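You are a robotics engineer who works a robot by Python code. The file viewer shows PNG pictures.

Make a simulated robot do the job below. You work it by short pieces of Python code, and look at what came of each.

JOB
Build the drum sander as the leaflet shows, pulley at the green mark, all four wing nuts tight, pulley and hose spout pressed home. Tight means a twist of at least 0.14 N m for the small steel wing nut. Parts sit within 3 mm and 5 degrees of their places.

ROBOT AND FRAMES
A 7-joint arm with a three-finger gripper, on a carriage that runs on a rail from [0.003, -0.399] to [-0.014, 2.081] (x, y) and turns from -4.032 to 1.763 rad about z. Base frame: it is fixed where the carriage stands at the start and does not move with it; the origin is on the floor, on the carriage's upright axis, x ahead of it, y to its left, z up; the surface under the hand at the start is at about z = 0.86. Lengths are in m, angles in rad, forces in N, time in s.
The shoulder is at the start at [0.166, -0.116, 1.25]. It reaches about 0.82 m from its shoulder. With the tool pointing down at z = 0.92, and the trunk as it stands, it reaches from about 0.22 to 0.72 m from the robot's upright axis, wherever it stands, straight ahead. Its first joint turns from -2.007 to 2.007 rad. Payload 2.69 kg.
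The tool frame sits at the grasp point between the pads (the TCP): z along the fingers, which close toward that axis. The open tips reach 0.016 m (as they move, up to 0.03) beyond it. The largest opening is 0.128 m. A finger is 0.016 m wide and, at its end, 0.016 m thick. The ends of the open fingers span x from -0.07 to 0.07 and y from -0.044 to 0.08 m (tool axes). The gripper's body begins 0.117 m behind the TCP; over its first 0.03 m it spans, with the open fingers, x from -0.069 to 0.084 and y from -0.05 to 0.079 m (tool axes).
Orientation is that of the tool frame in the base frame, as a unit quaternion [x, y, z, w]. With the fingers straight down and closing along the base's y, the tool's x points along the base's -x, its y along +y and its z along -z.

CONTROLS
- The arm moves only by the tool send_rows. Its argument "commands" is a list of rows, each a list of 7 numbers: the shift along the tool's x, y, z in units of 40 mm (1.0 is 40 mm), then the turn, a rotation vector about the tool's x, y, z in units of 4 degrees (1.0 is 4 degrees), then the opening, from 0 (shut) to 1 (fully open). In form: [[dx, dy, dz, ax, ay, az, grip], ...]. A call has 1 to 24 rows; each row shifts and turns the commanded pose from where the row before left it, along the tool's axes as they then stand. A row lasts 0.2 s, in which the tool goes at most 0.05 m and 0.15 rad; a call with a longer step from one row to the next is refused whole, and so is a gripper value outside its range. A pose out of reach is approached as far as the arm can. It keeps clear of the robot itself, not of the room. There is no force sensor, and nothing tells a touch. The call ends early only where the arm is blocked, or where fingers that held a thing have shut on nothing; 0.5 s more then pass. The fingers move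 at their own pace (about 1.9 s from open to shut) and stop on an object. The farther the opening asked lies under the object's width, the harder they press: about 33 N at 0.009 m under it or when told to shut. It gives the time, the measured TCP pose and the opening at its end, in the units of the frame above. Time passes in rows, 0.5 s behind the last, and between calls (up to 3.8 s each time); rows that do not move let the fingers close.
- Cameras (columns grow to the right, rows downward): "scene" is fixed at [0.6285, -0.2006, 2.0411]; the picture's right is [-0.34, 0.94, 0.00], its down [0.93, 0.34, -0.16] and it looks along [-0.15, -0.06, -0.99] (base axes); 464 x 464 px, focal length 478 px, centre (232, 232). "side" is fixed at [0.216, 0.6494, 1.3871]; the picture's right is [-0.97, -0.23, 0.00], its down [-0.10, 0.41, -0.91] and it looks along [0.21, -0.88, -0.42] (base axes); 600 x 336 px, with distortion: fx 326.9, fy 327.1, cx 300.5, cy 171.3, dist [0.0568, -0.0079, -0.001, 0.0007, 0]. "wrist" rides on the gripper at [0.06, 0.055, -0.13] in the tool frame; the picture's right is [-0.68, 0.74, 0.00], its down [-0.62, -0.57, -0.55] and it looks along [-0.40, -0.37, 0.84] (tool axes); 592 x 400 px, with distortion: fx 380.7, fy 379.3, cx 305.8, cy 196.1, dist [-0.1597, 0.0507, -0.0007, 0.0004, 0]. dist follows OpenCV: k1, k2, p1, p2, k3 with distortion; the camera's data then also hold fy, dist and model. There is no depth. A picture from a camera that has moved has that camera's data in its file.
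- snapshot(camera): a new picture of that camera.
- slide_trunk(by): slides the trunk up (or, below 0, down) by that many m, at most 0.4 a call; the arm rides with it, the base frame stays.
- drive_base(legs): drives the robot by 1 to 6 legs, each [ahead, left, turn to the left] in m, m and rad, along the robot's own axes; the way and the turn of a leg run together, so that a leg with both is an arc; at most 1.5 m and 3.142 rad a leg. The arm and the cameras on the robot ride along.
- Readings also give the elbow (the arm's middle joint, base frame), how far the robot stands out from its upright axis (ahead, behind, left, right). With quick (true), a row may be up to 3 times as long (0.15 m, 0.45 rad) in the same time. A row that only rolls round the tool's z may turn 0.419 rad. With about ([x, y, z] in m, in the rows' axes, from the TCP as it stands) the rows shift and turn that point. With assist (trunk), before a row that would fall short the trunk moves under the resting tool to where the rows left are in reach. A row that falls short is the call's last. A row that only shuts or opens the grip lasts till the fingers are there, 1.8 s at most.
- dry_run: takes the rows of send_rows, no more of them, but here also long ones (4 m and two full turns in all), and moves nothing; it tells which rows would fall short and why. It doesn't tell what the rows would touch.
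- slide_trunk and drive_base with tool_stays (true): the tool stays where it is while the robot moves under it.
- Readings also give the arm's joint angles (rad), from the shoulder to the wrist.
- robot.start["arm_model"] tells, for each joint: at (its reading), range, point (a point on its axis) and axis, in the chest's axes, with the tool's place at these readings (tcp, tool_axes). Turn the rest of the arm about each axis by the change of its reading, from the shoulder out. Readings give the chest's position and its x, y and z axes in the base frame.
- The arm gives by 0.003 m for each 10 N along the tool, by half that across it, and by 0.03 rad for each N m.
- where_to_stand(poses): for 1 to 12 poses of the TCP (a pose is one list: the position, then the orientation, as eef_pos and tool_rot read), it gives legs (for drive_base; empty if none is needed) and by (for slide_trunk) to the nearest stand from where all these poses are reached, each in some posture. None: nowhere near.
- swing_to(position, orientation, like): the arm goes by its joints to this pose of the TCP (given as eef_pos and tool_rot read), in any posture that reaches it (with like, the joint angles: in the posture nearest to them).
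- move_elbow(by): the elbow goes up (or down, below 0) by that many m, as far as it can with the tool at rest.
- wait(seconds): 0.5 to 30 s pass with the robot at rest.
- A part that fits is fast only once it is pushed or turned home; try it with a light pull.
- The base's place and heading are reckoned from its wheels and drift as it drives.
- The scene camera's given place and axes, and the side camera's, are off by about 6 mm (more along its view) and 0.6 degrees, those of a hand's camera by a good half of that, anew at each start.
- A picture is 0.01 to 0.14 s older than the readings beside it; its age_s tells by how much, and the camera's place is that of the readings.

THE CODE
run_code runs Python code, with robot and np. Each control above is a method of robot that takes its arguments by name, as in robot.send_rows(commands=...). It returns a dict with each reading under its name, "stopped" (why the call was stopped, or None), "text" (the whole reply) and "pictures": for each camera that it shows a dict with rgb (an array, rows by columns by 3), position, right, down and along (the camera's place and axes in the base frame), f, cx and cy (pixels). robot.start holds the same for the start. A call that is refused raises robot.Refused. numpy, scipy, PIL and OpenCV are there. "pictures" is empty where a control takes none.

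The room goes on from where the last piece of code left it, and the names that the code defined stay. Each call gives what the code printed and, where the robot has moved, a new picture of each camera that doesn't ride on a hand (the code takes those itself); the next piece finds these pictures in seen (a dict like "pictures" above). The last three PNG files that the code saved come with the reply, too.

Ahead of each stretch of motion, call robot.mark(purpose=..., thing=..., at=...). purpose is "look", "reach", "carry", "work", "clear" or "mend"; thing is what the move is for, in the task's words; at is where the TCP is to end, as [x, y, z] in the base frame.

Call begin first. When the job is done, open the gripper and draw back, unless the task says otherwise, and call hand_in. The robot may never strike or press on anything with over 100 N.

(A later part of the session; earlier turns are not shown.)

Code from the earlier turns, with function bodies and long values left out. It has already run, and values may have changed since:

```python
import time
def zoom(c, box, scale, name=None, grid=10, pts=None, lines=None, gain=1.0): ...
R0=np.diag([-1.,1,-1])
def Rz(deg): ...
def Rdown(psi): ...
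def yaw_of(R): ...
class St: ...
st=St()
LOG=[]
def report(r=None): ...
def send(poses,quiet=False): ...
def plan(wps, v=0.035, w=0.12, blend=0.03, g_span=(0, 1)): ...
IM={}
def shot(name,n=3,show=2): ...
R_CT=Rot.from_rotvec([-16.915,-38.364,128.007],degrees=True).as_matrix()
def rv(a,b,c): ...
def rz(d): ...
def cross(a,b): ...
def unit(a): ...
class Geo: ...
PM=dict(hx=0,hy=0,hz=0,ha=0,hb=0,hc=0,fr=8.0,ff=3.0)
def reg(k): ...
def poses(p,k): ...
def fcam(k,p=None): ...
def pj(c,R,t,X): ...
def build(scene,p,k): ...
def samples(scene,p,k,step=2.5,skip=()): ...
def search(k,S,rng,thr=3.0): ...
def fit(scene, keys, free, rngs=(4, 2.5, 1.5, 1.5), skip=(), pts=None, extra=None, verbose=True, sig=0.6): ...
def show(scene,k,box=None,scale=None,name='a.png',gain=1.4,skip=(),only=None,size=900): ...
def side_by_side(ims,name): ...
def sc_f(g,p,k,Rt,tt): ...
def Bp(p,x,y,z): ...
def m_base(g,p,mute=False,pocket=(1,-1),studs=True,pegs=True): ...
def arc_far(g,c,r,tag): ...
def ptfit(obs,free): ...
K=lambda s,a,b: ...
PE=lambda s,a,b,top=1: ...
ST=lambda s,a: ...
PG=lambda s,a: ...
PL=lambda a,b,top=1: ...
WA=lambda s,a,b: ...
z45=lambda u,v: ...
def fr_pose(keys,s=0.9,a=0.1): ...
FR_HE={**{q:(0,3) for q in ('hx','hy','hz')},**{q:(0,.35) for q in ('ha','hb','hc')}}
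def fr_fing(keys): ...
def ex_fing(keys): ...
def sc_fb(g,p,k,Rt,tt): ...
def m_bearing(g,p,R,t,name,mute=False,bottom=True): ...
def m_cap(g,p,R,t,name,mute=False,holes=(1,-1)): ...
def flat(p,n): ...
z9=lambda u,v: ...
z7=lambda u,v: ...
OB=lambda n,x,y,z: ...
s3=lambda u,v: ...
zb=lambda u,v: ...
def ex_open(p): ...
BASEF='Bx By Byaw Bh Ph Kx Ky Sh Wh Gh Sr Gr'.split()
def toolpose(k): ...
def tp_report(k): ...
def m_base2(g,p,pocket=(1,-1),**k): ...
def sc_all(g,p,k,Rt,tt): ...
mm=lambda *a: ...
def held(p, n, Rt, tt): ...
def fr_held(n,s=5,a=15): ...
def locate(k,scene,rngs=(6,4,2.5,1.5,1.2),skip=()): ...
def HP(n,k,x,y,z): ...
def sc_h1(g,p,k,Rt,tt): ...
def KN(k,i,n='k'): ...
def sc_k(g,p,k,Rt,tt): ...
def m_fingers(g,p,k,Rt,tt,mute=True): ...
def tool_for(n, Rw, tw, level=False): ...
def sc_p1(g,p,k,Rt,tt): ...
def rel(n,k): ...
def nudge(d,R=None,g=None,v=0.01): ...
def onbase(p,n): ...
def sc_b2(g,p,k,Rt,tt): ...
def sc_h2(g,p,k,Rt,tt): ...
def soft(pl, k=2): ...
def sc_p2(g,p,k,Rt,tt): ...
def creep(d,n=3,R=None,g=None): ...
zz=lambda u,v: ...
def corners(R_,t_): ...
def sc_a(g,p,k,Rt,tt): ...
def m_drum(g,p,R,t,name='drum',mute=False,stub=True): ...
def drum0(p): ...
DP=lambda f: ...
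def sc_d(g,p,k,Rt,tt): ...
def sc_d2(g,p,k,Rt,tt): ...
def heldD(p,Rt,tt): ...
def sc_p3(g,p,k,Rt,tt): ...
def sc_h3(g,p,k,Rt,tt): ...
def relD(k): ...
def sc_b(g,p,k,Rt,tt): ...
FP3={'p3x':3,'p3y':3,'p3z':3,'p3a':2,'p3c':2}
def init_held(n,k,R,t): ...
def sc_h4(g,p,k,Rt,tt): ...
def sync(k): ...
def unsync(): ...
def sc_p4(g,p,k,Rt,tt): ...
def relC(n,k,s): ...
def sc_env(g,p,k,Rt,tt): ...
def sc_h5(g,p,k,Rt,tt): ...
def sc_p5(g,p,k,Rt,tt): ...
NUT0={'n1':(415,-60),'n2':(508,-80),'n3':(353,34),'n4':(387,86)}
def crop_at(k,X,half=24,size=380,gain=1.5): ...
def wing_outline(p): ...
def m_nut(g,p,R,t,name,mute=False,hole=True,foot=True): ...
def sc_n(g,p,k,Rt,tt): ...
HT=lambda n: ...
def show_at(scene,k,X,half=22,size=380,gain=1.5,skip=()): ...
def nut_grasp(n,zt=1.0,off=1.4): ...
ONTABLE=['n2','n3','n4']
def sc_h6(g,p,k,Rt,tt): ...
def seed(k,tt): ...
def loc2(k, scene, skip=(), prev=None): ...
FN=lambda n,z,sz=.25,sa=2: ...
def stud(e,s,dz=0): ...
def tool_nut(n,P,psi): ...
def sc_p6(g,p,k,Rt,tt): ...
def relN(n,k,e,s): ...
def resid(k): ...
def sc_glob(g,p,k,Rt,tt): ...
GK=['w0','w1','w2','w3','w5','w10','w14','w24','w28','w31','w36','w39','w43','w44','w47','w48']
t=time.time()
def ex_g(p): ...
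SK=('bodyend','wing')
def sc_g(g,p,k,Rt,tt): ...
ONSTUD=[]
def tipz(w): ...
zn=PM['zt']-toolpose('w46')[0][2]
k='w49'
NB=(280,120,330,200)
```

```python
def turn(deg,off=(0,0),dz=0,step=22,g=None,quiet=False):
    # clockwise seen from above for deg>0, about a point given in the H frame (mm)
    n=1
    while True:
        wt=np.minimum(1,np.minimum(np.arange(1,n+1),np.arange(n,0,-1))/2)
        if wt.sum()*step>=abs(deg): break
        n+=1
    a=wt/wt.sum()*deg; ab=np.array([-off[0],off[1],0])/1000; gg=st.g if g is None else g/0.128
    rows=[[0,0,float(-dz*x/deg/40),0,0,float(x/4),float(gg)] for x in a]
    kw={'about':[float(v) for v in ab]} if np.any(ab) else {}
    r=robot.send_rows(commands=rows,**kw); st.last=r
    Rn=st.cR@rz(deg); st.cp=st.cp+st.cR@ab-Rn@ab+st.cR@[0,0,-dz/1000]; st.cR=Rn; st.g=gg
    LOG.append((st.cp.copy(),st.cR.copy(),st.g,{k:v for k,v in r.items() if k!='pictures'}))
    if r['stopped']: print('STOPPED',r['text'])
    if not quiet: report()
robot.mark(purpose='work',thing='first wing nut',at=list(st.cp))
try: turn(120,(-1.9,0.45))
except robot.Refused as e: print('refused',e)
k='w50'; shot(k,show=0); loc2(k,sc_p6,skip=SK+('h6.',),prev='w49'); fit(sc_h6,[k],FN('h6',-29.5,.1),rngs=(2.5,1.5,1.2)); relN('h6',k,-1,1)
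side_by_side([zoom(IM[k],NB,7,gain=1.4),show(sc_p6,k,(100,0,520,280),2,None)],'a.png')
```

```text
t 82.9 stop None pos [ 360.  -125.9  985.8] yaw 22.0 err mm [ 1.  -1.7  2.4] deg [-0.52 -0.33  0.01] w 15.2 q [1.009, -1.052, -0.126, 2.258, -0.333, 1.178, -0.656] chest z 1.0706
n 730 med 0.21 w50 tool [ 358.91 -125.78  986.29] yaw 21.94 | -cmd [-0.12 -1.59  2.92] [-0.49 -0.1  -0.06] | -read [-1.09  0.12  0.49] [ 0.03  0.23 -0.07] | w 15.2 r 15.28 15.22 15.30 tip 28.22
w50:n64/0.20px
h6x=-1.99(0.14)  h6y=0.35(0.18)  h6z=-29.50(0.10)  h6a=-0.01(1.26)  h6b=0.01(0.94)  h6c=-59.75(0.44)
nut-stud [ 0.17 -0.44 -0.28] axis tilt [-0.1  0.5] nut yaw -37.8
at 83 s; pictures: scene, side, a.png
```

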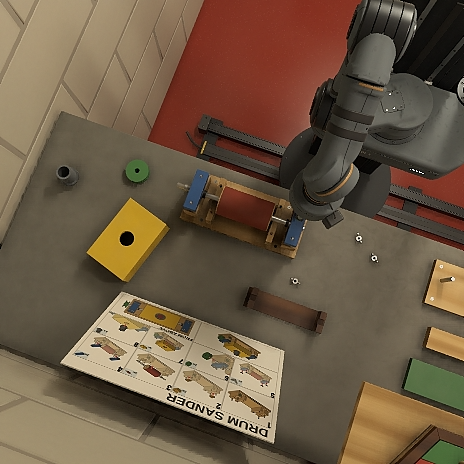

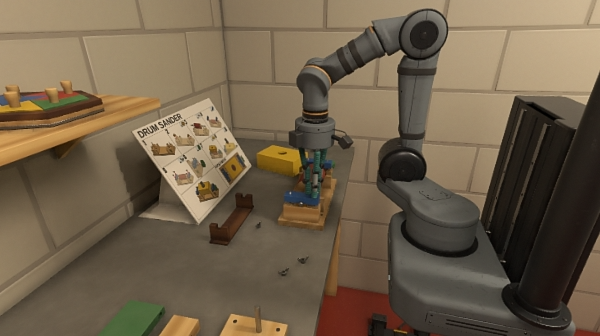

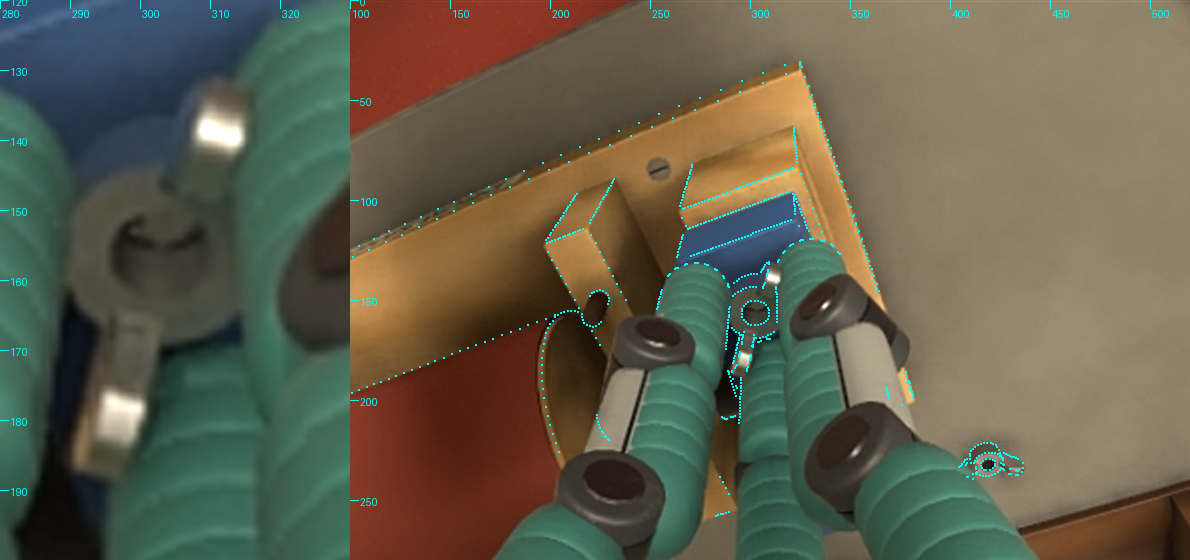

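```python
turn(200,(-1.9,0.4),dz=-0.3)
k='w51'; shot(k,show=0); loc2(k,sc_p6,skip=SK+('h6.',),prev='w50'); fit(sc_h6,[k],FN('h6',-29.5,.1),rngs=(2.5,1.5,1.2)); relN('h6',k,-1,1)
side_by_side([zoom(IM[k],NB,7,gain=1.4),show(sc_p6,k,(100,0,520,280),2,None)],'a.png')
```

```text
t 85.6 stop None pos [ 353.9 -126.6  984.5] yaw -178.4 err mm [-1.3 -2.4  1.4] deg [ 0.   0.  -0.4] w 15.2 q [0.846, -0.806, -0.208, 2.344, -0.323, 1.18, 2.747] chest z 1.0706
n 495 med 0.20 w51 tool [ 354.84 -125.54  985.11] yaw -178.31 | -cmd [-0.37 -1.35  2.05] [ 0.07 -0.16 -0.31] | -read [0.94 1.06 0.61] [ 0.07 -0.16  0.08] | w 15.2 r 15.05 14.95 15.20 tip 28.57
w51:n65/0.23px
h6x=-1.83(0.13)  h6y=0.37(0.17)  h6z=-29.49(0.10)  h6a=-0.04(1.19)  h6b=0.03(0.84)  h6c=-59.13(0.45)
nut-stud [-0.06  0.19 -1.45] axis tilt [-0.2 -0.1] nut yaw 122.6
at 86 s; pictures: scene, side, a.png
```

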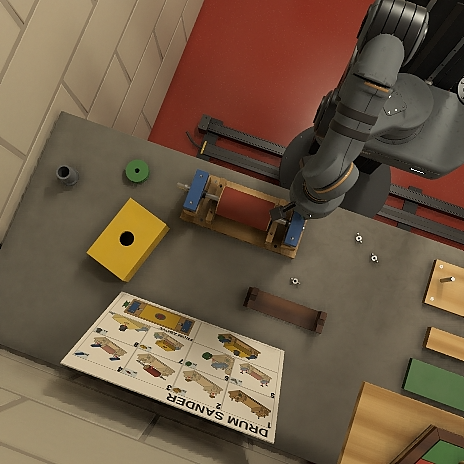

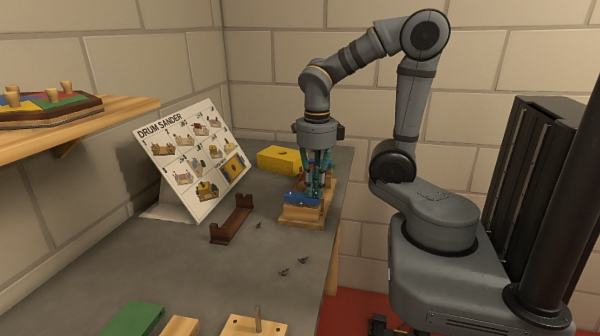

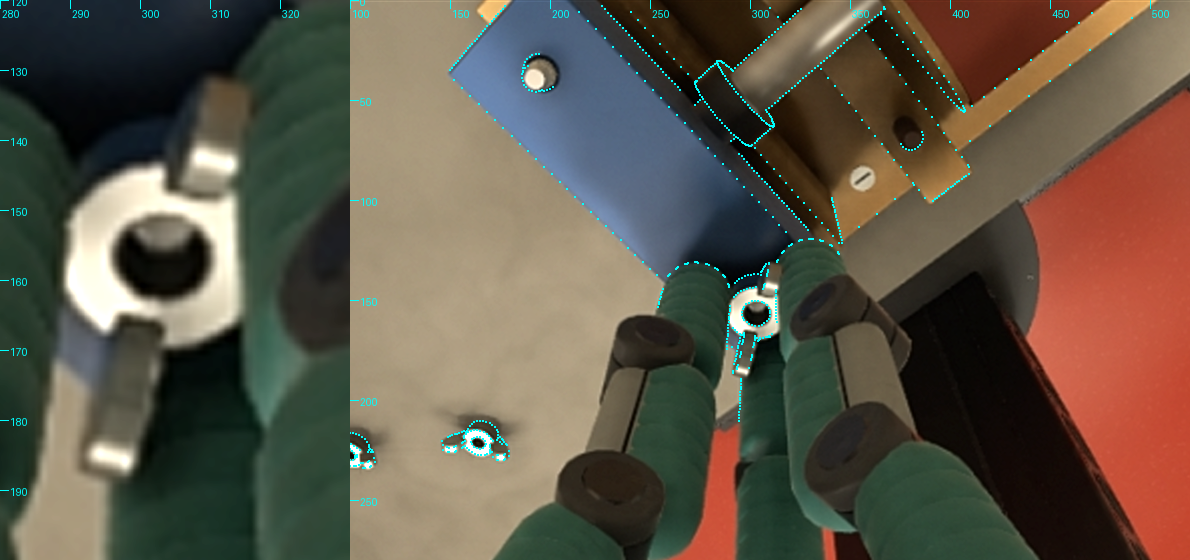

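```python
def roll_poses(deg,o0,o1,dz=0,step=23,g0=None,g1=None,p=None,R=None,extra=(0,0)):
    # turn clockwise (from above) by deg about the nut, whose place in the H frame goes from o0 to o1
    p=st.cp if p is None else p; R=st.cR if R is None else R; n=1
    while True:
        wt=np.minimum(1,np.minimum(np.arange(1,n+1),np.arange(n,0,-1))/2)
        if wt.sum()*step>=abs(deg): break
        n+=1
    f=np.cumsum(wt)/wt.sum(); o0=np.array([*o0,0])/1000; o1=np.array([*o1,0])/1000; N=p+R@R0@o0; out=[]
    for i,x in enumerate(f):
        Rn=Rz(-deg*x)@R; out.append((N-Rn@R0@(o0+(o1-o0)*x)+mm(extra[0],extra[1],dz)*x,Rn,(g1 if (g1 and i==n-1) else g0)/0.128))
    return out
pl=[(st.cp.copy(),st.cR.copy(),0.038/0.128)]+roll_poses(-300,(-1.9,0.4),(0,1.45),dz=1.3,g0=0.038)
try: send(pl)
except robot.Refused as e: print('refused',e)
k='w52'; shot(k,show=0)
PM.update(q1x=-34,q1y=125,q1z=PM['Sh']-1.45,q1a=0,q1b=0,q1c=122.2); ONSTUD=['q1']
loc2(k,sc_g,skip=SK,prev='w51')
def nutfit(n,k,rngs=(2.5,1.5,1.2)):
    def sc(g,p,k,Rt,tt): m_fingers(g,p,k,Rt,tt,True); m_nut(g,p,*onbase(p,n),n)
    fit(sc,[k],{n+'x':(np.sign(PM[n+'x'])*34,.1),n+'y':(np.sign(PM[n+'y'])*125,.1),n+'z':2,n+'c':10},rngs=rngs)
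    init_held('tmp',k,*onbase(PM,n)); return sc
sc=nutfit('q1',k)
side_by_side([show(sc,k,(270,110,345,200),7,None)],'a.png')
```

```text
t 89.7 stop None pos [ 358.4 -126.   983.2] yaw 122.1 err mm [ 0.1 -2.2 -1.2] deg [-0.17 -0.3   0.1 ] w 37.5 q [1.218, -1.309, -0.024, 2.159, -0.325, 1.178, -2.361] chest z 1.0708
n 549 med 0.17 w52 tool [ 357.93 -125.8   985.  ] yaw 122.15 | -cmd [-0.42 -2.04  0.63] [-0.14 -0.34  0.15] | -read [-0.47  0.2   1.8 ] [ 0.03 -0.04  0.05] | w 37.5 r 26.61 26.63 26.59 tip 29.81
w52:n96/0.18px
q1x=-34.08(0.05)  q1y=125.00(0.10)  q1z=96.16(0.22)  q1c=122.52(0.35)
tmp [  0.6    1.23 -29.08   0.22  -0.3    0.74]
at 90 s; pictures: scene, side, a.png
```

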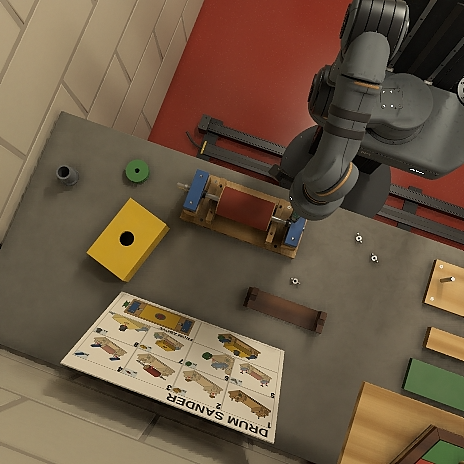

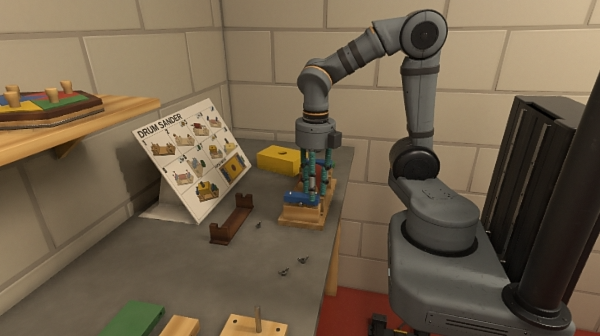

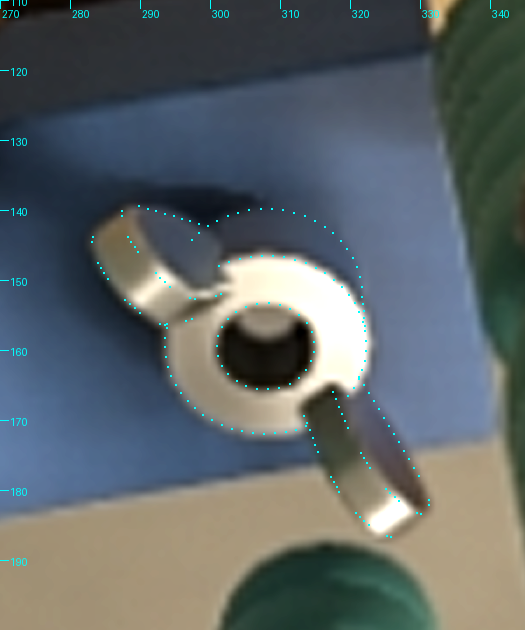

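```python
send([(st.cp.copy(),st.cR.copy(),0.012/0.128)]+roll_poses(300,(0.3,1.45),(0.3,1.45),dz=-1.1,g0=0.012))
k='w53'; shot(k,show=0); PM['q1c']-=300; PM['q1z']-=1.4
loc2(k,sc_g,skip=SK,prev='w52'); sc=nutfit('q1',k)
fit(sc_g,[k],{'p5b':2,'p5z':.3},rngs=(2,1.2))
side_by_side([show(sc,k,(270,110,345,200),6,None),show(sc_g,k,(100,0,520,280),2,None)],'a.png')
```

```text
t 93.8 stop None pos [ 358.3 -124.1  981.7] yaw -178.6 err mm [ 1.1 -1.3 -1.6] deg [-0.57 -0.01 -0.62] w 15.8 q [0.859, -0.843, -0.192, 2.332, -0.332, 1.175, 2.784] chest z 1.0704
n 470 med 0.29 w53 tool [ 357.92 -125.66  982.99] yaw -178.77 | -cmd [ 0.71 -2.85 -0.27] [-0.02 -0.02 -0.77] | -read [-0.38 -1.56  1.29] [ 0.56 -0.02 -0.14] | w 15.8 r 15.26 15.31 15.27 tip 28.61
w53:n42/0.30px
q1x=-34.06(0.09)  q1y=124.92(0.09)  q1z=93.94(0.25)  q1c=-180.17(0.83)
tmp [ 1.19e+00  3.90e-01 -2.93e+01 -2.00e-02 -2.00e-02 -1.04e+00]
w53:n532/0.33px
p5b=0.08(0.18)  p5z=73.47(0.11)
at 94 s; pictures: scene, side, a.png
```

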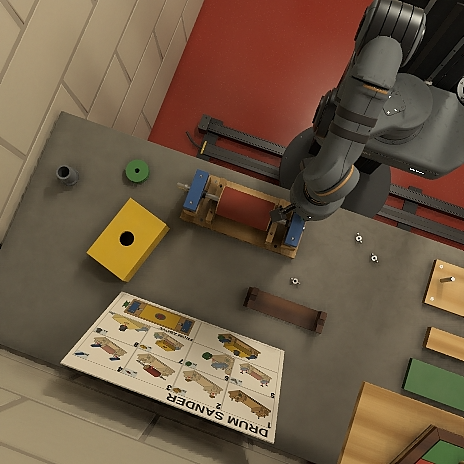

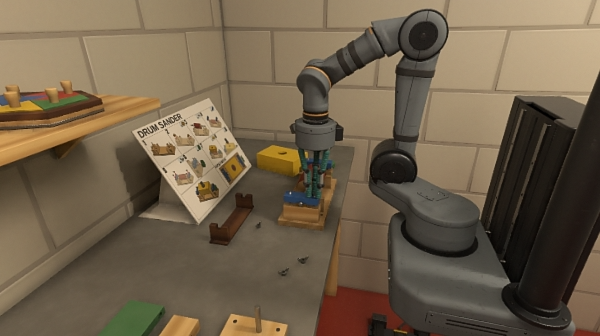

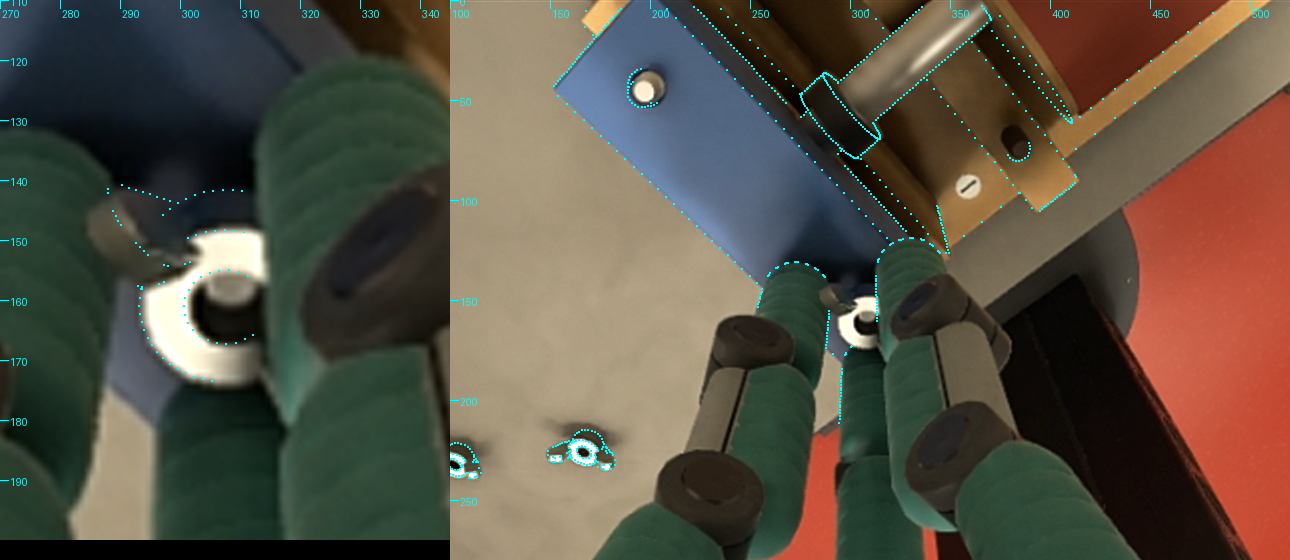

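```python
PM.update(p5b=.09,p5z=73.25)
pl=[(st.cp+mm(0,0,1.0),st.cR.copy(),0.020/0.128),(st.cp+mm(0,0,1.0),st.cR.copy(),0.038/0.128)]+roll_poses(-300,(0.3,1.45),(1.26,-0.72),dz=0.1,g0=0.038,p=st.cp+mm(0,0,1.0))
send(pl)
k='w54'; shot(k,show=0)
loc2(k,sc_g,skip=SK,prev='w52'); sc=nutfit('q1',k)
side_by_side([show(sc,k,(270,110,345,200),6,None),zoom(IM['w52'],(270,110,345,200),6,gain=1.4)],'a.png')
```

```text
t 97.7 stop None pos [ 356.2 -126.9  982.6] yaw 122.1 err mm [-0.8 -1.2 -1.8] deg [0.  0.  0.1] w 37.4 q [1.215, -1.297, -0.028, 2.162, -0.325, 1.182, -2.372] chest z 1.0704
n 585 med 0.18 w54 tool [ 356.64 -127.4   984.37] yaw 122.10 | -cmd [-0.38 -1.68  0.  ] [-0.02 -0.07  0.1 ] | -read [ 0.44 -0.5   1.77] [-0.02 -0.07 -0.  ] | w 37.4 r 26.70 26.77 26.85 tip 29.88
w54:n102/0.19px
q1x=-34.02(0.05)  q1y=125.01(0.10)  q1z=95.20(0.20)  q1c=-178.72(0.38)
tmp [ 1.130e+00 -8.500e-01 -2.942e+01  5.000e-02 -6.000e-02  5.955e+01]
at 98 s; pictures: scene, side, a.png
```

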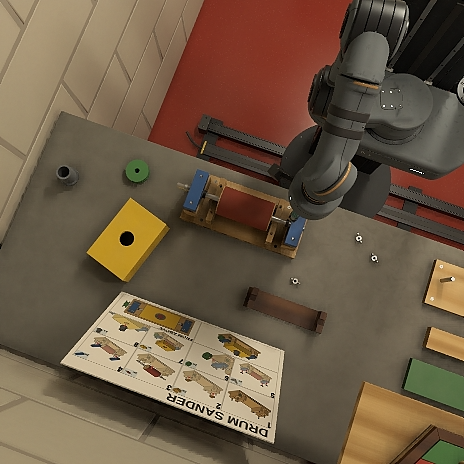

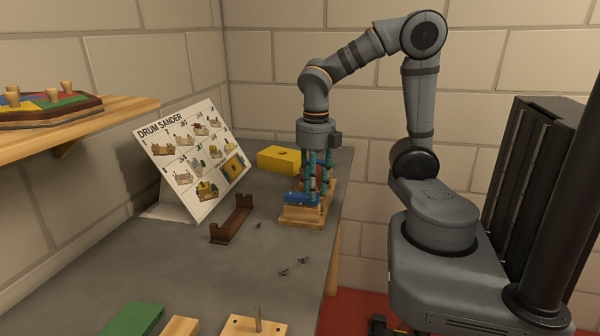

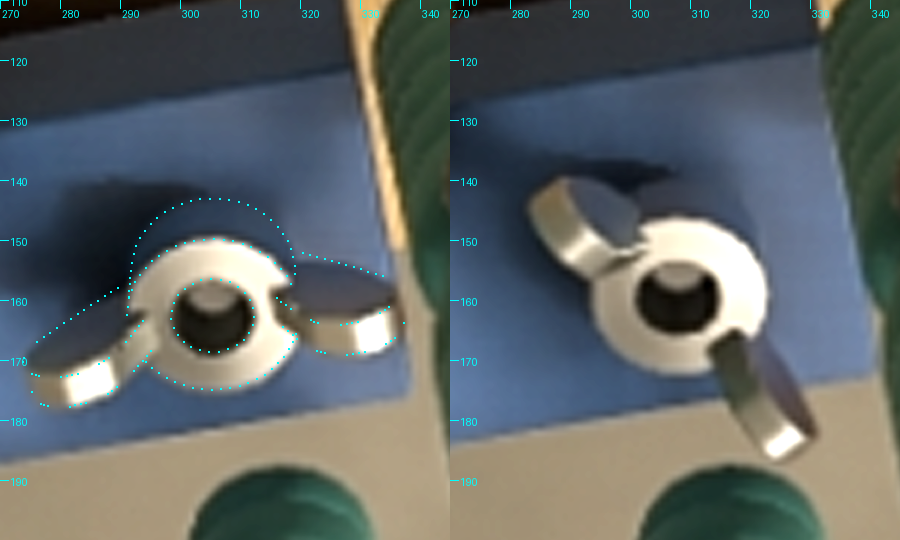

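```python
OF={0:(0,1.45),1:(1.26,-0.72),2:(-1.26,-0.72)}
send([(st.cp.copy(),st.cR.copy(),0.012/0.128)]+roll_poses(300,OF[1],OF[1],dz=-1.0,g0=0.012))
k='w55'; shot(k,show=0); PM['q1c']-=300; PM['q1z']-=1.0
loc2(k,sc_g,skip=SK,prev='w54'); sc=nutfit('q1',k)
side_by_side([show(sc,k,(270,110,345,200),6,None)],'a.png')
```

```text
t 101.9 stop None pos [ 356.9 -127.2  983.6] yaw -178.3 err mm [-1.3 -2.3  0.2] deg [-0.    0.11 -0.28] w 15.3 q [0.885, -0.859, -0.176, 2.321, -0.321, 1.173, 2.766] chest z 1.0708
n 483 med 0.27 w55 tool [ 358.73 -127.84  982.51] yaw -178.31 | -cmd [ 0.49 -2.9  -0.85] [ 0.36  0.12 -0.31] | -read [ 1.83 -0.64 -1.09] [ 0.36  0.   -0.02] | w 15.3 r 15.34 15.35 15.37 tip 28.62
w55:n47/0.27px
q1x=-34.11(0.09)  q1y=124.88(0.09)  q1z=93.36(0.24)  q1c=-475.62(1.55)
tmp [  1.92  -1.58 -29.42   0.37   0.11  63.05]
at 102 s; pictures: scene, side, a.png
```

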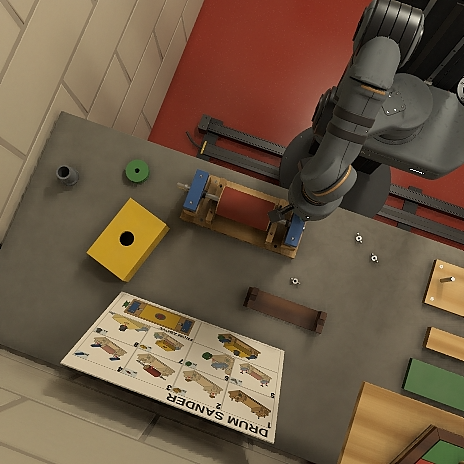

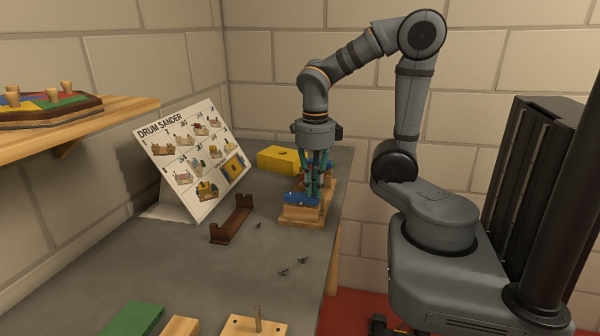

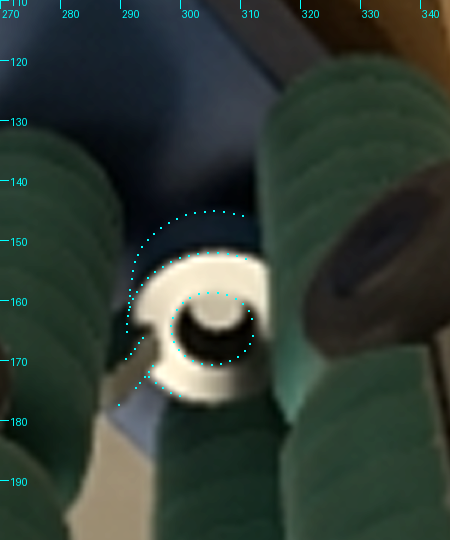

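```python
def windback(o0,o1,deg=300,up=0.8):
    p1=st.cp+mm(0,0,up)
    send([(p1,st.cR.copy(),0.020/0.128),(p1,st.cR.copy(),0.038/0.128)]+roll_poses(-deg,o0,o1,g0=0.038,p=p1))
def loc3(k,cap,prev=None):
    loc2(k,sc_g,skip=SK+(cap+'.',),prev=prev)
    fit(sc_g,[k],{**fr_pose([k],1.5,.1),cap+'x':.5,cap+'y':.5,cap+'c':.5,cap+'b':1.0,cap+'z':(73.2,.15)},rngs=(2.5,1.5,1.2),skip=SK,verbose=(cap,)); tp_report(k)
loc3('w55','p5','w54'); nutfit('q1','w55')
windback(OF[1],OF[2])
k='w56'; shot(k,show=0); loc3(k,'p5','w54'); sc=nutfit('q1',k)
side_by_side([show(sc,k,(270,110,345,200),6,None),show(sc_g,k,(100,0,520,280),2,None)],'a.png')
```

```text
n 391 med 0.19 w55 tool [ 358.58 -127.1   983.33] yaw -178.09 | -cmd [ 0.34 -2.15 -0.03] [ 0.02 -0.1  -0.09] | -read [ 1.68  0.1  -0.27] [ 0.02 -0.21  0.19] | w 15.3 r 15.34 15.35 15.37 tip 28.62
w55:n531/0.19px
p5x=0.29(0.15)  p5y=125.71(0.07)  p5c=-0.13(0.17)  p5b=-0.26(0.52)  p5z=73.26(0.14)
w55 tool [ 358.61 -127.11  983.08] yaw -178.14 | -cmd [ 0.36 -2.17 -0.29] [ 0.07 -0.04 -0.14] | -read [ 1.71  0.09 -0.52] [ 0.08 -0.15  0.15] | w 15.3 r 15.34 15.35 15.37 tip 28.62
w55:n46/0.09px
q1x=-34.03(0.08)  q1y=124.97(0.08)  q1z=94.69(0.23)  q1c=-477.56(1.58)
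tmp [ 1.800e+00 -1.100e+00 -2.864e+01  7.000e-02 -4.000e-02  6.094e+01]
t 106.3 stop None pos [ 355.4 -123.   983.1] yaw 122.1 err mm [-0.3  0.6 -1.1] deg [ 0.04 -0.16  0.1 ] w 38.0 q [1.215, -1.306, -0.031, 2.171, -0.318, 1.175, -2.363] chest z 1.0709
n 469 med 0.16 w56 tool [ 354.7  -125.15  984.19] yaw 122.11 | -cmd [-0.98 -1.56  0.02] [ 0.1  -0.16  0.11] | -read [-0.7  -2.15  1.09] [ 0.05 -0.01  0.01] | w 38.0 r 26.78 26.96 26.93 tip 30.01
w56:n674/0.16px
p5x=0.09(0.06)  p5y=125.73(0.07)  p5c=-0.26(0.10)  p5b=-0.98(0.20)  p5z=73.24(0.12)
w56 tool [ 354.74 -125.15  984.14] yaw 122.11 | -cmd [-0.94 -1.57 -0.03] [ 0.11 -0.15  0.11] | -read [-0.66 -2.15  1.04] [0.07 0.   0.01] | w 38.0 r 26.78 26.96 26.93 tip 30.01
w56:n94/0.22px
q1x=-34.02(0.05)  q1y=124.98(0.10)  q1z=94.58(0.23)  q1c=-479.25(0.39)
tmp [-1.8400e+00 -1.1800e+00 -2.9820e+01  1.9000e-01  1.0000e-02  1.1901e+02]
at 106 s; pictures: scene, side, a.png
```

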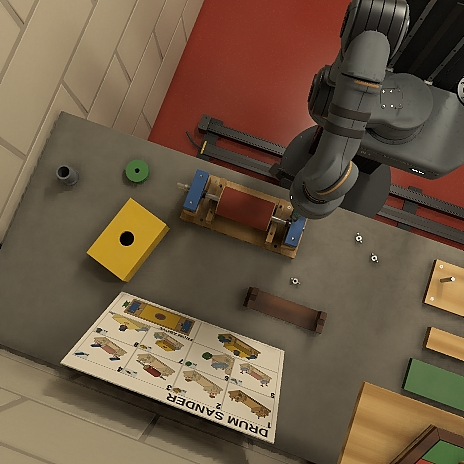

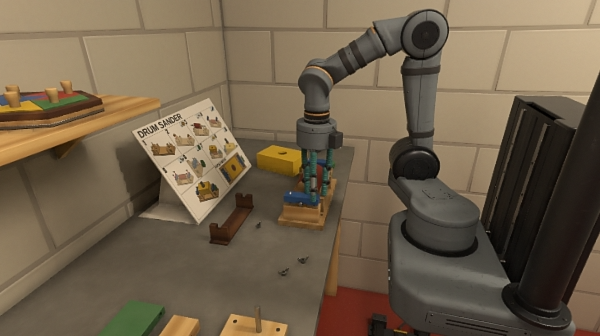

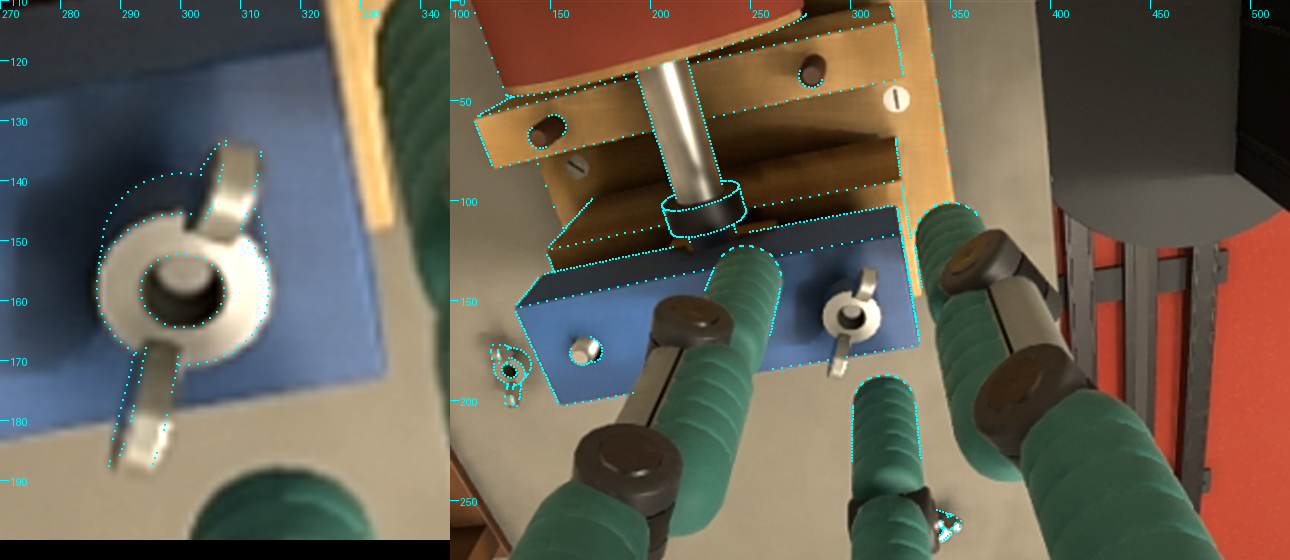

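```python
def stroke(o,deg=300,down=0.8,dz=-0.6,g=0.012):
    p1=st.cp+mm(0,0,-down)
    send([(p1,st.cR.copy(),0.024/0.128),(p1,st.cR.copy(),g/0.128)]+roll_poses(deg,o,o,dz=dz,g0=g,p=p1))
OF={0:(0,1.55),1:(1.34,-0.78),2:(-1.34,-0.78)}
stroke(OF[2])
k='w57'; shot(k,show=0); PM['q1c']-=300; PM['q1z']-=.83; loc3(k,'p5','w55'); sc=nutfit('q1',k); i1=show(sc,k,(270,110,345,200),6,None)
if st.last['gripper_width']<0.0165:
    windback(OF[2],OF[0],up=1.4)
    k='w58'; shot(k,show=0); loc3(k,'p5','w56'); sc=nutfit('q1',k)
side_by_side([i1,show(sc,k,(270,110,345,200),6,None)],'a.png')
```

```text
t 111.0 stop None pos [ 355.6 -126.4  981.9] yaw -178.4 err mm [-0.1 -1.3 -0.9] deg [ 0.12 -0.11 -0.4 ] w 15.7 q [0.911, -0.894, -0.175, 2.327, -0.312, 1.157, 2.777] chest z 1.0711
n 369 med 0.20 w57 tool [ 355.42 -126.82  982.34] yaw -178.26 | -cmd [-0.32 -1.69 -0.42] [ 0.28 -0.41 -0.26] | -read [-0.18 -0.42  0.44] [ 0.16 -0.3   0.14] | w 15.7 r 15.37 15.35 15.39 tip 28.57
w57:n395/0.19px
p5x=-0.15(0.21)  p5y=125.46(0.31)  p5c=-0.40(0.33)  p5b=-0.84(0.86)  p5z=73.18(0.15)
w57 tool [ 355.44 -126.8   982.46] yaw -178.25 | -cmd [-0.3  -1.67 -0.3 ] [ 0.25 -0.41 -0.25] | -read [-0.16 -0.4   0.56] [ 0.13 -0.3   0.15] | w 15.7 r 15.37 15.35 15.39 tip 28.57
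w57:n62/0.28px
q1x=-34.00(0.08)  q1y=124.99(0.08)  q1z=94.14(0.24)  q1c=-778.31(0.43)
tmp [ -1.19  -0.62 -28.59   0.23  -0.42 120.3 ]
t 114.9 stop None pos [ 358.7 -124.7  984.2] yaw 121.9 err mm [ 0.3 -1.2  0. ] deg [ 0.    0.   -0.05] w 38.0 q [1.215, -1.304, -0.021, 2.154, -0.325, 1.183, -2.367] chest z 1.0711
n 477 med 0.17 w58 tool [ 358.51 -125.59  985.43] yaw 122.11 | -cmd [ 0.14 -2.11  1.26] [-0.07 -0.14  0.11] | -read [-0.19 -0.89  1.23] [-0.07 -0.14  0.16] | w 38.0 r 26.83 26.86 26.87 tip 29.86
w58:n629/0.16px
p5x=-0.51(0.10)  p5y=125.63(0.07)  p5c=0.03(0.16)  p5b=-0.37(0.39)  p5z=73.23(0.13)
w58 tool [ 358.53 -125.6   985.39] yaw 122.11 | -cmd [ 0.16 -2.12  1.23] [-0.05 -0.13  0.11] | -read [-0.17 -0.9   1.19] [-0.05 -0.13  0.17] | w 38.0 r 26.83 26.86 26.87 tip 29.86
w58:n97/0.24px
q1x=-34.09(0.05)  q1y=125.00(0.10)  q1z=93.64(0.23)  q1c=-777.58(0.36)
tmp [ 6.7000e-01  1.7800e+00 -3.2000e+01  8.0000e-02 -1.1000e-01 -1.7932e+02]
at 115 s; pictures: scene, side, a.png
```

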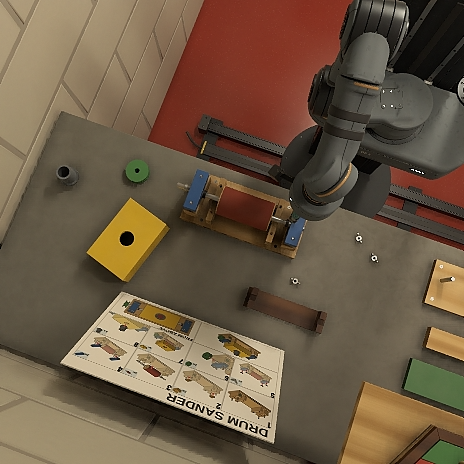

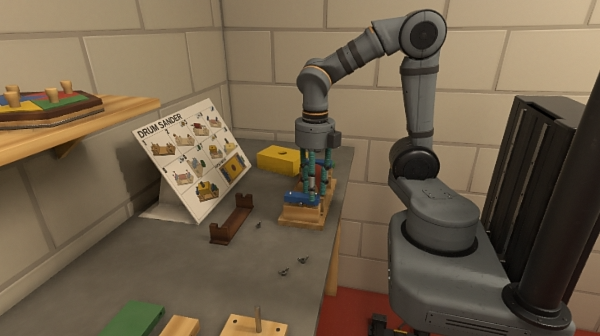

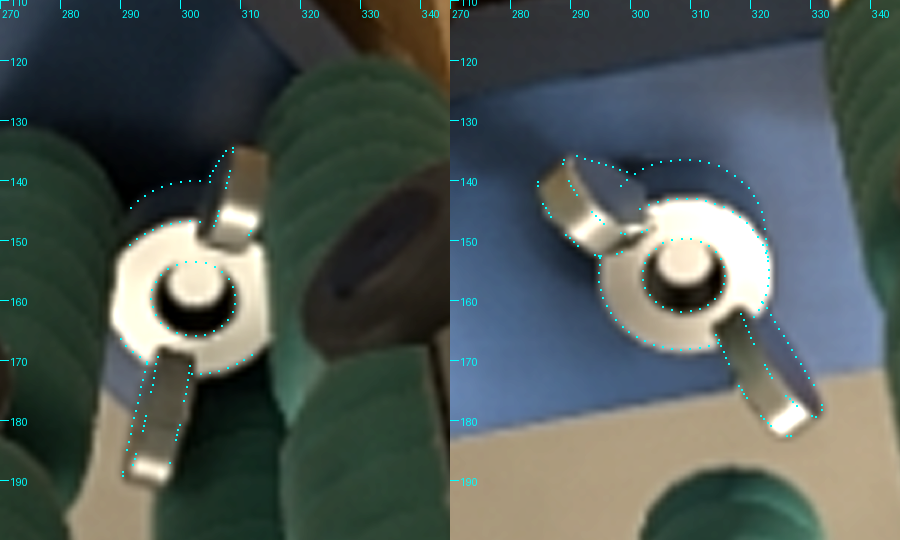

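```python
def inhand(k,n='g',rngs=(3,2,1.2),v=True):
    # pose of the nut between the fingers (upright on its stud)
    if 'img' not in IM[k]: reg(k)
    def sc(g,p,k,Rt,tt): m_fingers(g,p,k,Rt,tt,True); m_nut(g,p,*held(p,n,Rt,tt),n)
    fit(sc,[k],{n+'x':2,n+'y':2,n+'c':10},rngs=rngs,verbose=False)
    if v: print(k,'in hand x %.2f y %.2f c %.1f'%(PM[n+'x'],PM[n+'y'],PM[n+'c']),'n',len(fit.T[k]['r']),'%.2f'%np.median(np.abs(fit.T[k]['r'])))
    return sc
PM.update(gx=0.3,gy=1.5,gz=-29.3,ga=0,gb=0,gc=0)
stroke(OF[0],deg=200,down=1.8,dz=-0.4)
tot=1420; k='t0'; shot(k,n=2,show=0); sc=inhand(k); ims=[show(sc,k,(275,125,335,195),5,None)]; c0=PM['gc']
for i in range(4):
    if st.last['gripper_width']>0.0166 or PM['gc']-c0>4: break
    send(roll_poses(25,OF[0],OF[0],dz=-0.05,g0=0.012)); tot+=25
    k='t%d'%(i+1); shot(k,n=2,show=0); inhand(k); ims.append(show(sc,k,(275,125,335,195),5,None))
print(tot); side_by_side(ims,'a.png')
```

```text
t 117.8 stop None pos [ 355.2 -128.1  981. ] yaw -78.0 err mm [-0.3 -3.5 -1. ] deg [-0.27 -0.52  0.02] w 16.2 q [1.101, -1.164, -0.096, 2.244, -0.319, 1.152, 1.112] chest z 1.0704
t0 in hand x -0.26 y 0.91 c -1.1 n 55 0.23
t 118.8 stop None pos [ 354.8 -125.5  980.7] yaw -102.7 err mm [-0.7 -1.5 -1.2] deg [-0.31 -0.54  0.34] w 16.8 q [1.045, -1.101, -0.124, 2.272, -0.323, 1.154, 1.538] chest z 1.0703
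t1 in hand x -0.06 y 1.59 c 3.8 n 55 0.18
1445
at 119 s; pictures: scene, side, a.png
```

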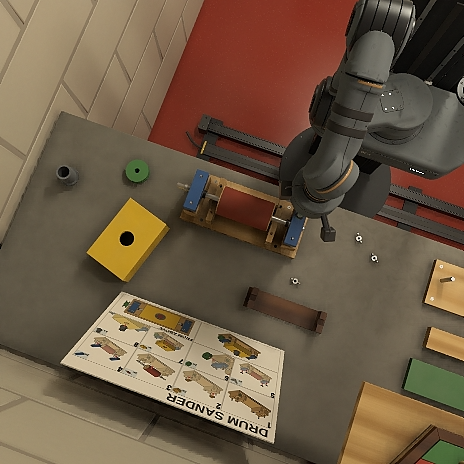

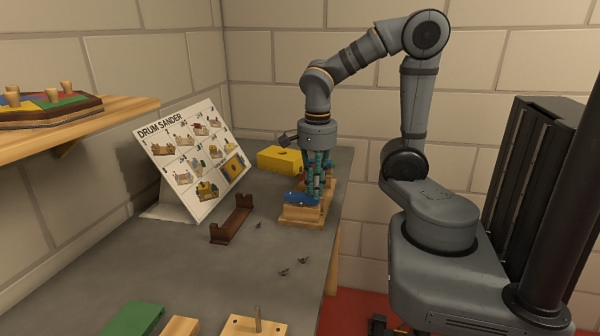

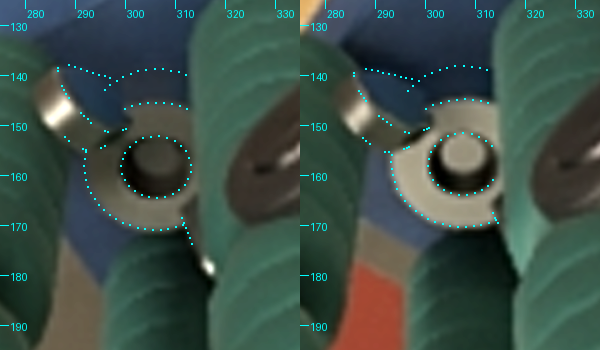

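```python
def nutyaw(k): return yaw_of(IM[k]['R0']@R_CT.T)+PM['gc']
print('nut yaw',nutyaw('t1'))
send([(st.cp.copy(),st.cR.copy(),0.005/0.128)]+roll_poses(12,OF[0],OF[0],step=8,g0=0.005))
k='t2'; shot(k,n=3,show=0); inhand(k); print('nut yaw',nutyaw(k),'tool yaw err',yaw_of(IM[k]['R0']@R_CT.T)-yaw_of(st.cR))
for q in ('t0','t1'): print(q,yaw_of(IM[q]['R0']@R_CT.T)-yaw_of(IM[q]['cR']))
side_by_side([ims[-1],show(sc,k,(275,125,335,195),5,None),zoom(IM[k],(100,0,520,280),1.5,gain=1.3,grid=50)],'a.png')
```

```text
nut yaw -98.81054505090091
t 120.3 stop None pos [ 352.2 -126.1  980.8] yaw -113.2 err mm [-3.4 -2.4 -1.1] deg [-0.3  -0.6   1.84] w 19.1 q [1.023, -1.068, -0.14, 2.29, -0.323, 1.154, 1.712] chest z 1.0694
t2 in hand x 0.95 y 1.16 c -5.5 n 48 0.41
nut yaw -118.66766948012989 tool yaw err 1.7838986855936128
t0 0.07492289244447647
t1 0.35795136959316665
at 120 s; pictures: scene, side, a.png
```

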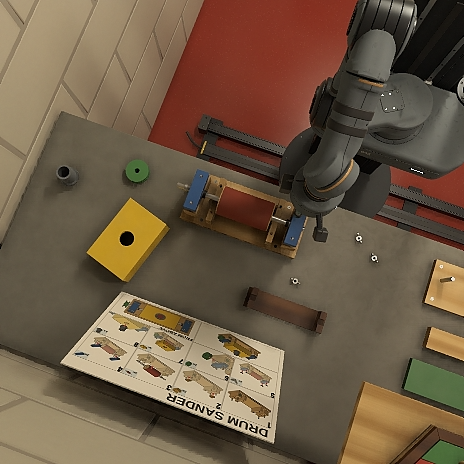

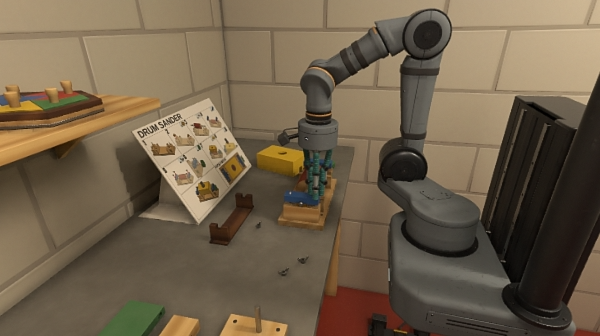

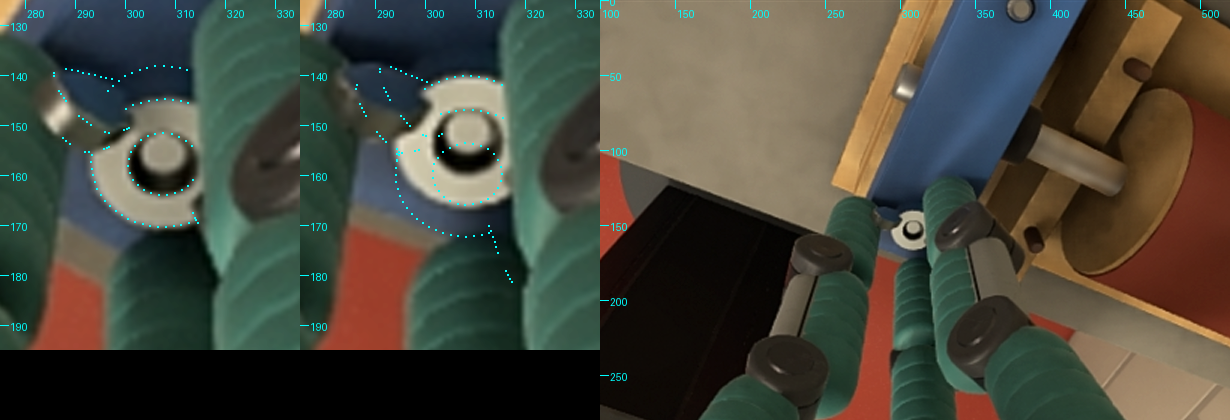

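```python
PM.update(gx=-0.8,gy=3.2,gc=14); inhand('t2'); print('nut yaw',nutyaw('t2'))
robot.mark(purpose='clear',thing='first wing nut',at=[0.357,-0.125,1.01])
pl=roll_poses(-6,OF[0],OF[0],step=12,g0=0.018); p1=pl[-1][0]+mm(0,0,1.5)
send(pl+[(p1,pl[-1][1],0.028/0.128),(p1,pl[-1][1],0.036/0.128)])
k='w59'; shot(k,show=0); PM['q1c']=-99.5; PM['q1z']=93; loc3(k,'p5'); sc=nutfit('q1',k)
side_by_side([show(sc,k,(270,110,345,200),6,None),show(sc_g,k,(100,0,520,280),2,None)],'a.png')
```

```text
t2 in hand x -1.45 y 3.36 c 13.2 n 57 0.11
nut yaw -100.01706064372448
t 121.1 stop None pos [ 355.1 -124.6  984.1] yaw -109.0 err mm [-0.5 -0.8  0.7] deg [ 0.04 -0.25  0.04] w 36.2 q [1.028, -1.07, -0.126, 2.269, -0.319, 1.168, 1.623] chest z 1.0699
n 510 med 0.14 w59 tool [ 356.01 -124.81  983.82] yaw -108.85 | -cmd [ 0.42 -1.01  0.4 ] [ 0.15 -0.29  0.15] | -read [ 0.91 -0.21 -0.28] [ 0.11 -0.04  0.12] | w 36.2 r 25.74 25.78 25.84 tip 29.82
w59:n660/0.14px
p5x=0.03(0.09)  p5y=124.41(0.06)  p5c=0.12(0.09)  p5b=-0.75(0.29)  p5z=73.25(0.13)
w59 tool [ 355.99 -124.77  983.72] yaw -108.85 | -cmd [ 0.4  -0.97  0.3 ] [ 0.11 -0.31  0.15] | -read [ 0.89 -0.17 -0.38] [ 0.07 -0.06  0.12] | w 36.2 r 25.74 25.78 25.84 tip 29.82
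w59:n99/0.17px
q1x=-34.01(0.09)  q1y=125.02(0.06)  q1z=93.73(0.22)  q1c=-97.97(0.38)
tmp [  0.99   1.03 -30.23  -0.26  -0.2   11.24]
at 121 s; pictures: scene, side, a.png
```

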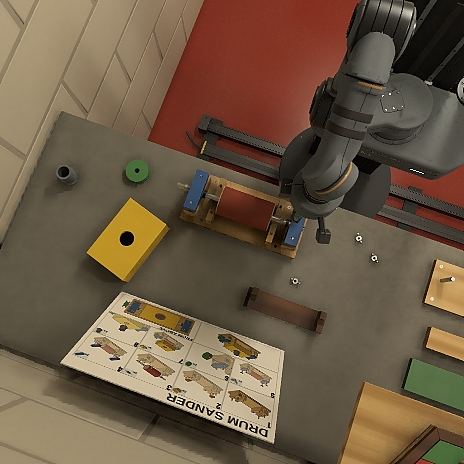

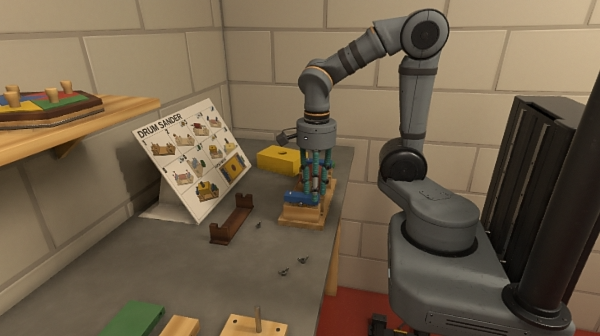

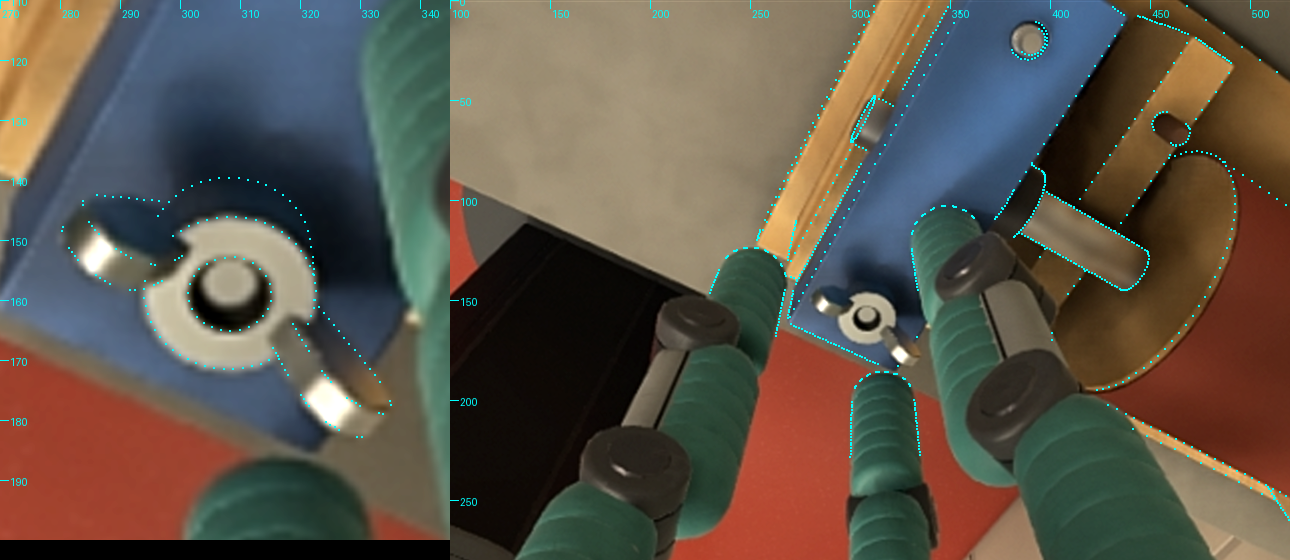

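```python
def nut_grasp(n,zt=1.3,off=1.45):
    psi=PM[n+'yaw']-120; Rg=Rdown(psi); u=Rg@rz(330)@[1,0,0]
    return np.array([PM[n+'x'],PM[n+'y'],PM['zt']+zt+28.4])-off*u,Rg,psi
st.cp=st.cp+mm(0,-1.2,0.4)
def reach_nut(n,label,k,mid):
    pg,Rg,psi=nut_grasp(n)
    robot.mark(purpose='reach',thing=label,at=list(mm(pg)))
    send(soft(plan([(st.cp+mm(0,0,34),None,None),(mm(pg[0],pg[1],1015),Rdown(mid),0.030),(mm(pg[0],pg[1],940),Rg,0.027),(mm(pg[0],pg[1],912),Rg,0.027)],v=0.04,w=.145,blend=0.012),1))
    shot(k,show=0); loc2(k,sc_g,skip=SK); return pg,Rg
pg,Rg=reach_nut('n2','second wing nut','w60',-68)
init_held('tmp','w60',*flat(PM,'n2'))
show(sc_g,'w60',(0,0,592,400),1.7,'a.png',gain=1.3);
```

```text
t 124.0 stop None pos [507.9 -80.3 911.4] yaw -40.6 err mm [ 0.6 -1.  -0.6] deg [-0.07  0.15 -0.16] w 29.0 q [0.944, -1.079, 0.454, 1.808, -0.278, 1.031, 0.569] chest z 1.07
n 503 med 0.21 w60 tool [507.79 -77.54 913.37] yaw -40.51 | -cmd [0.48 1.71 1.37] [ 0.13 -0.01 -0.07] | -read [-0.11  2.76  1.97] [ 0.19 -0.16  0.09] | w 29.0 r 22.30 22.22 22.30 tip 29.44
tmp [-4.4000e-01 -2.4400e+00 -5.3610e+01 -1.0000e-01 -7.0000e-02  1.2007e+02]
at 124 s; pictures: scene, side, a.png
```

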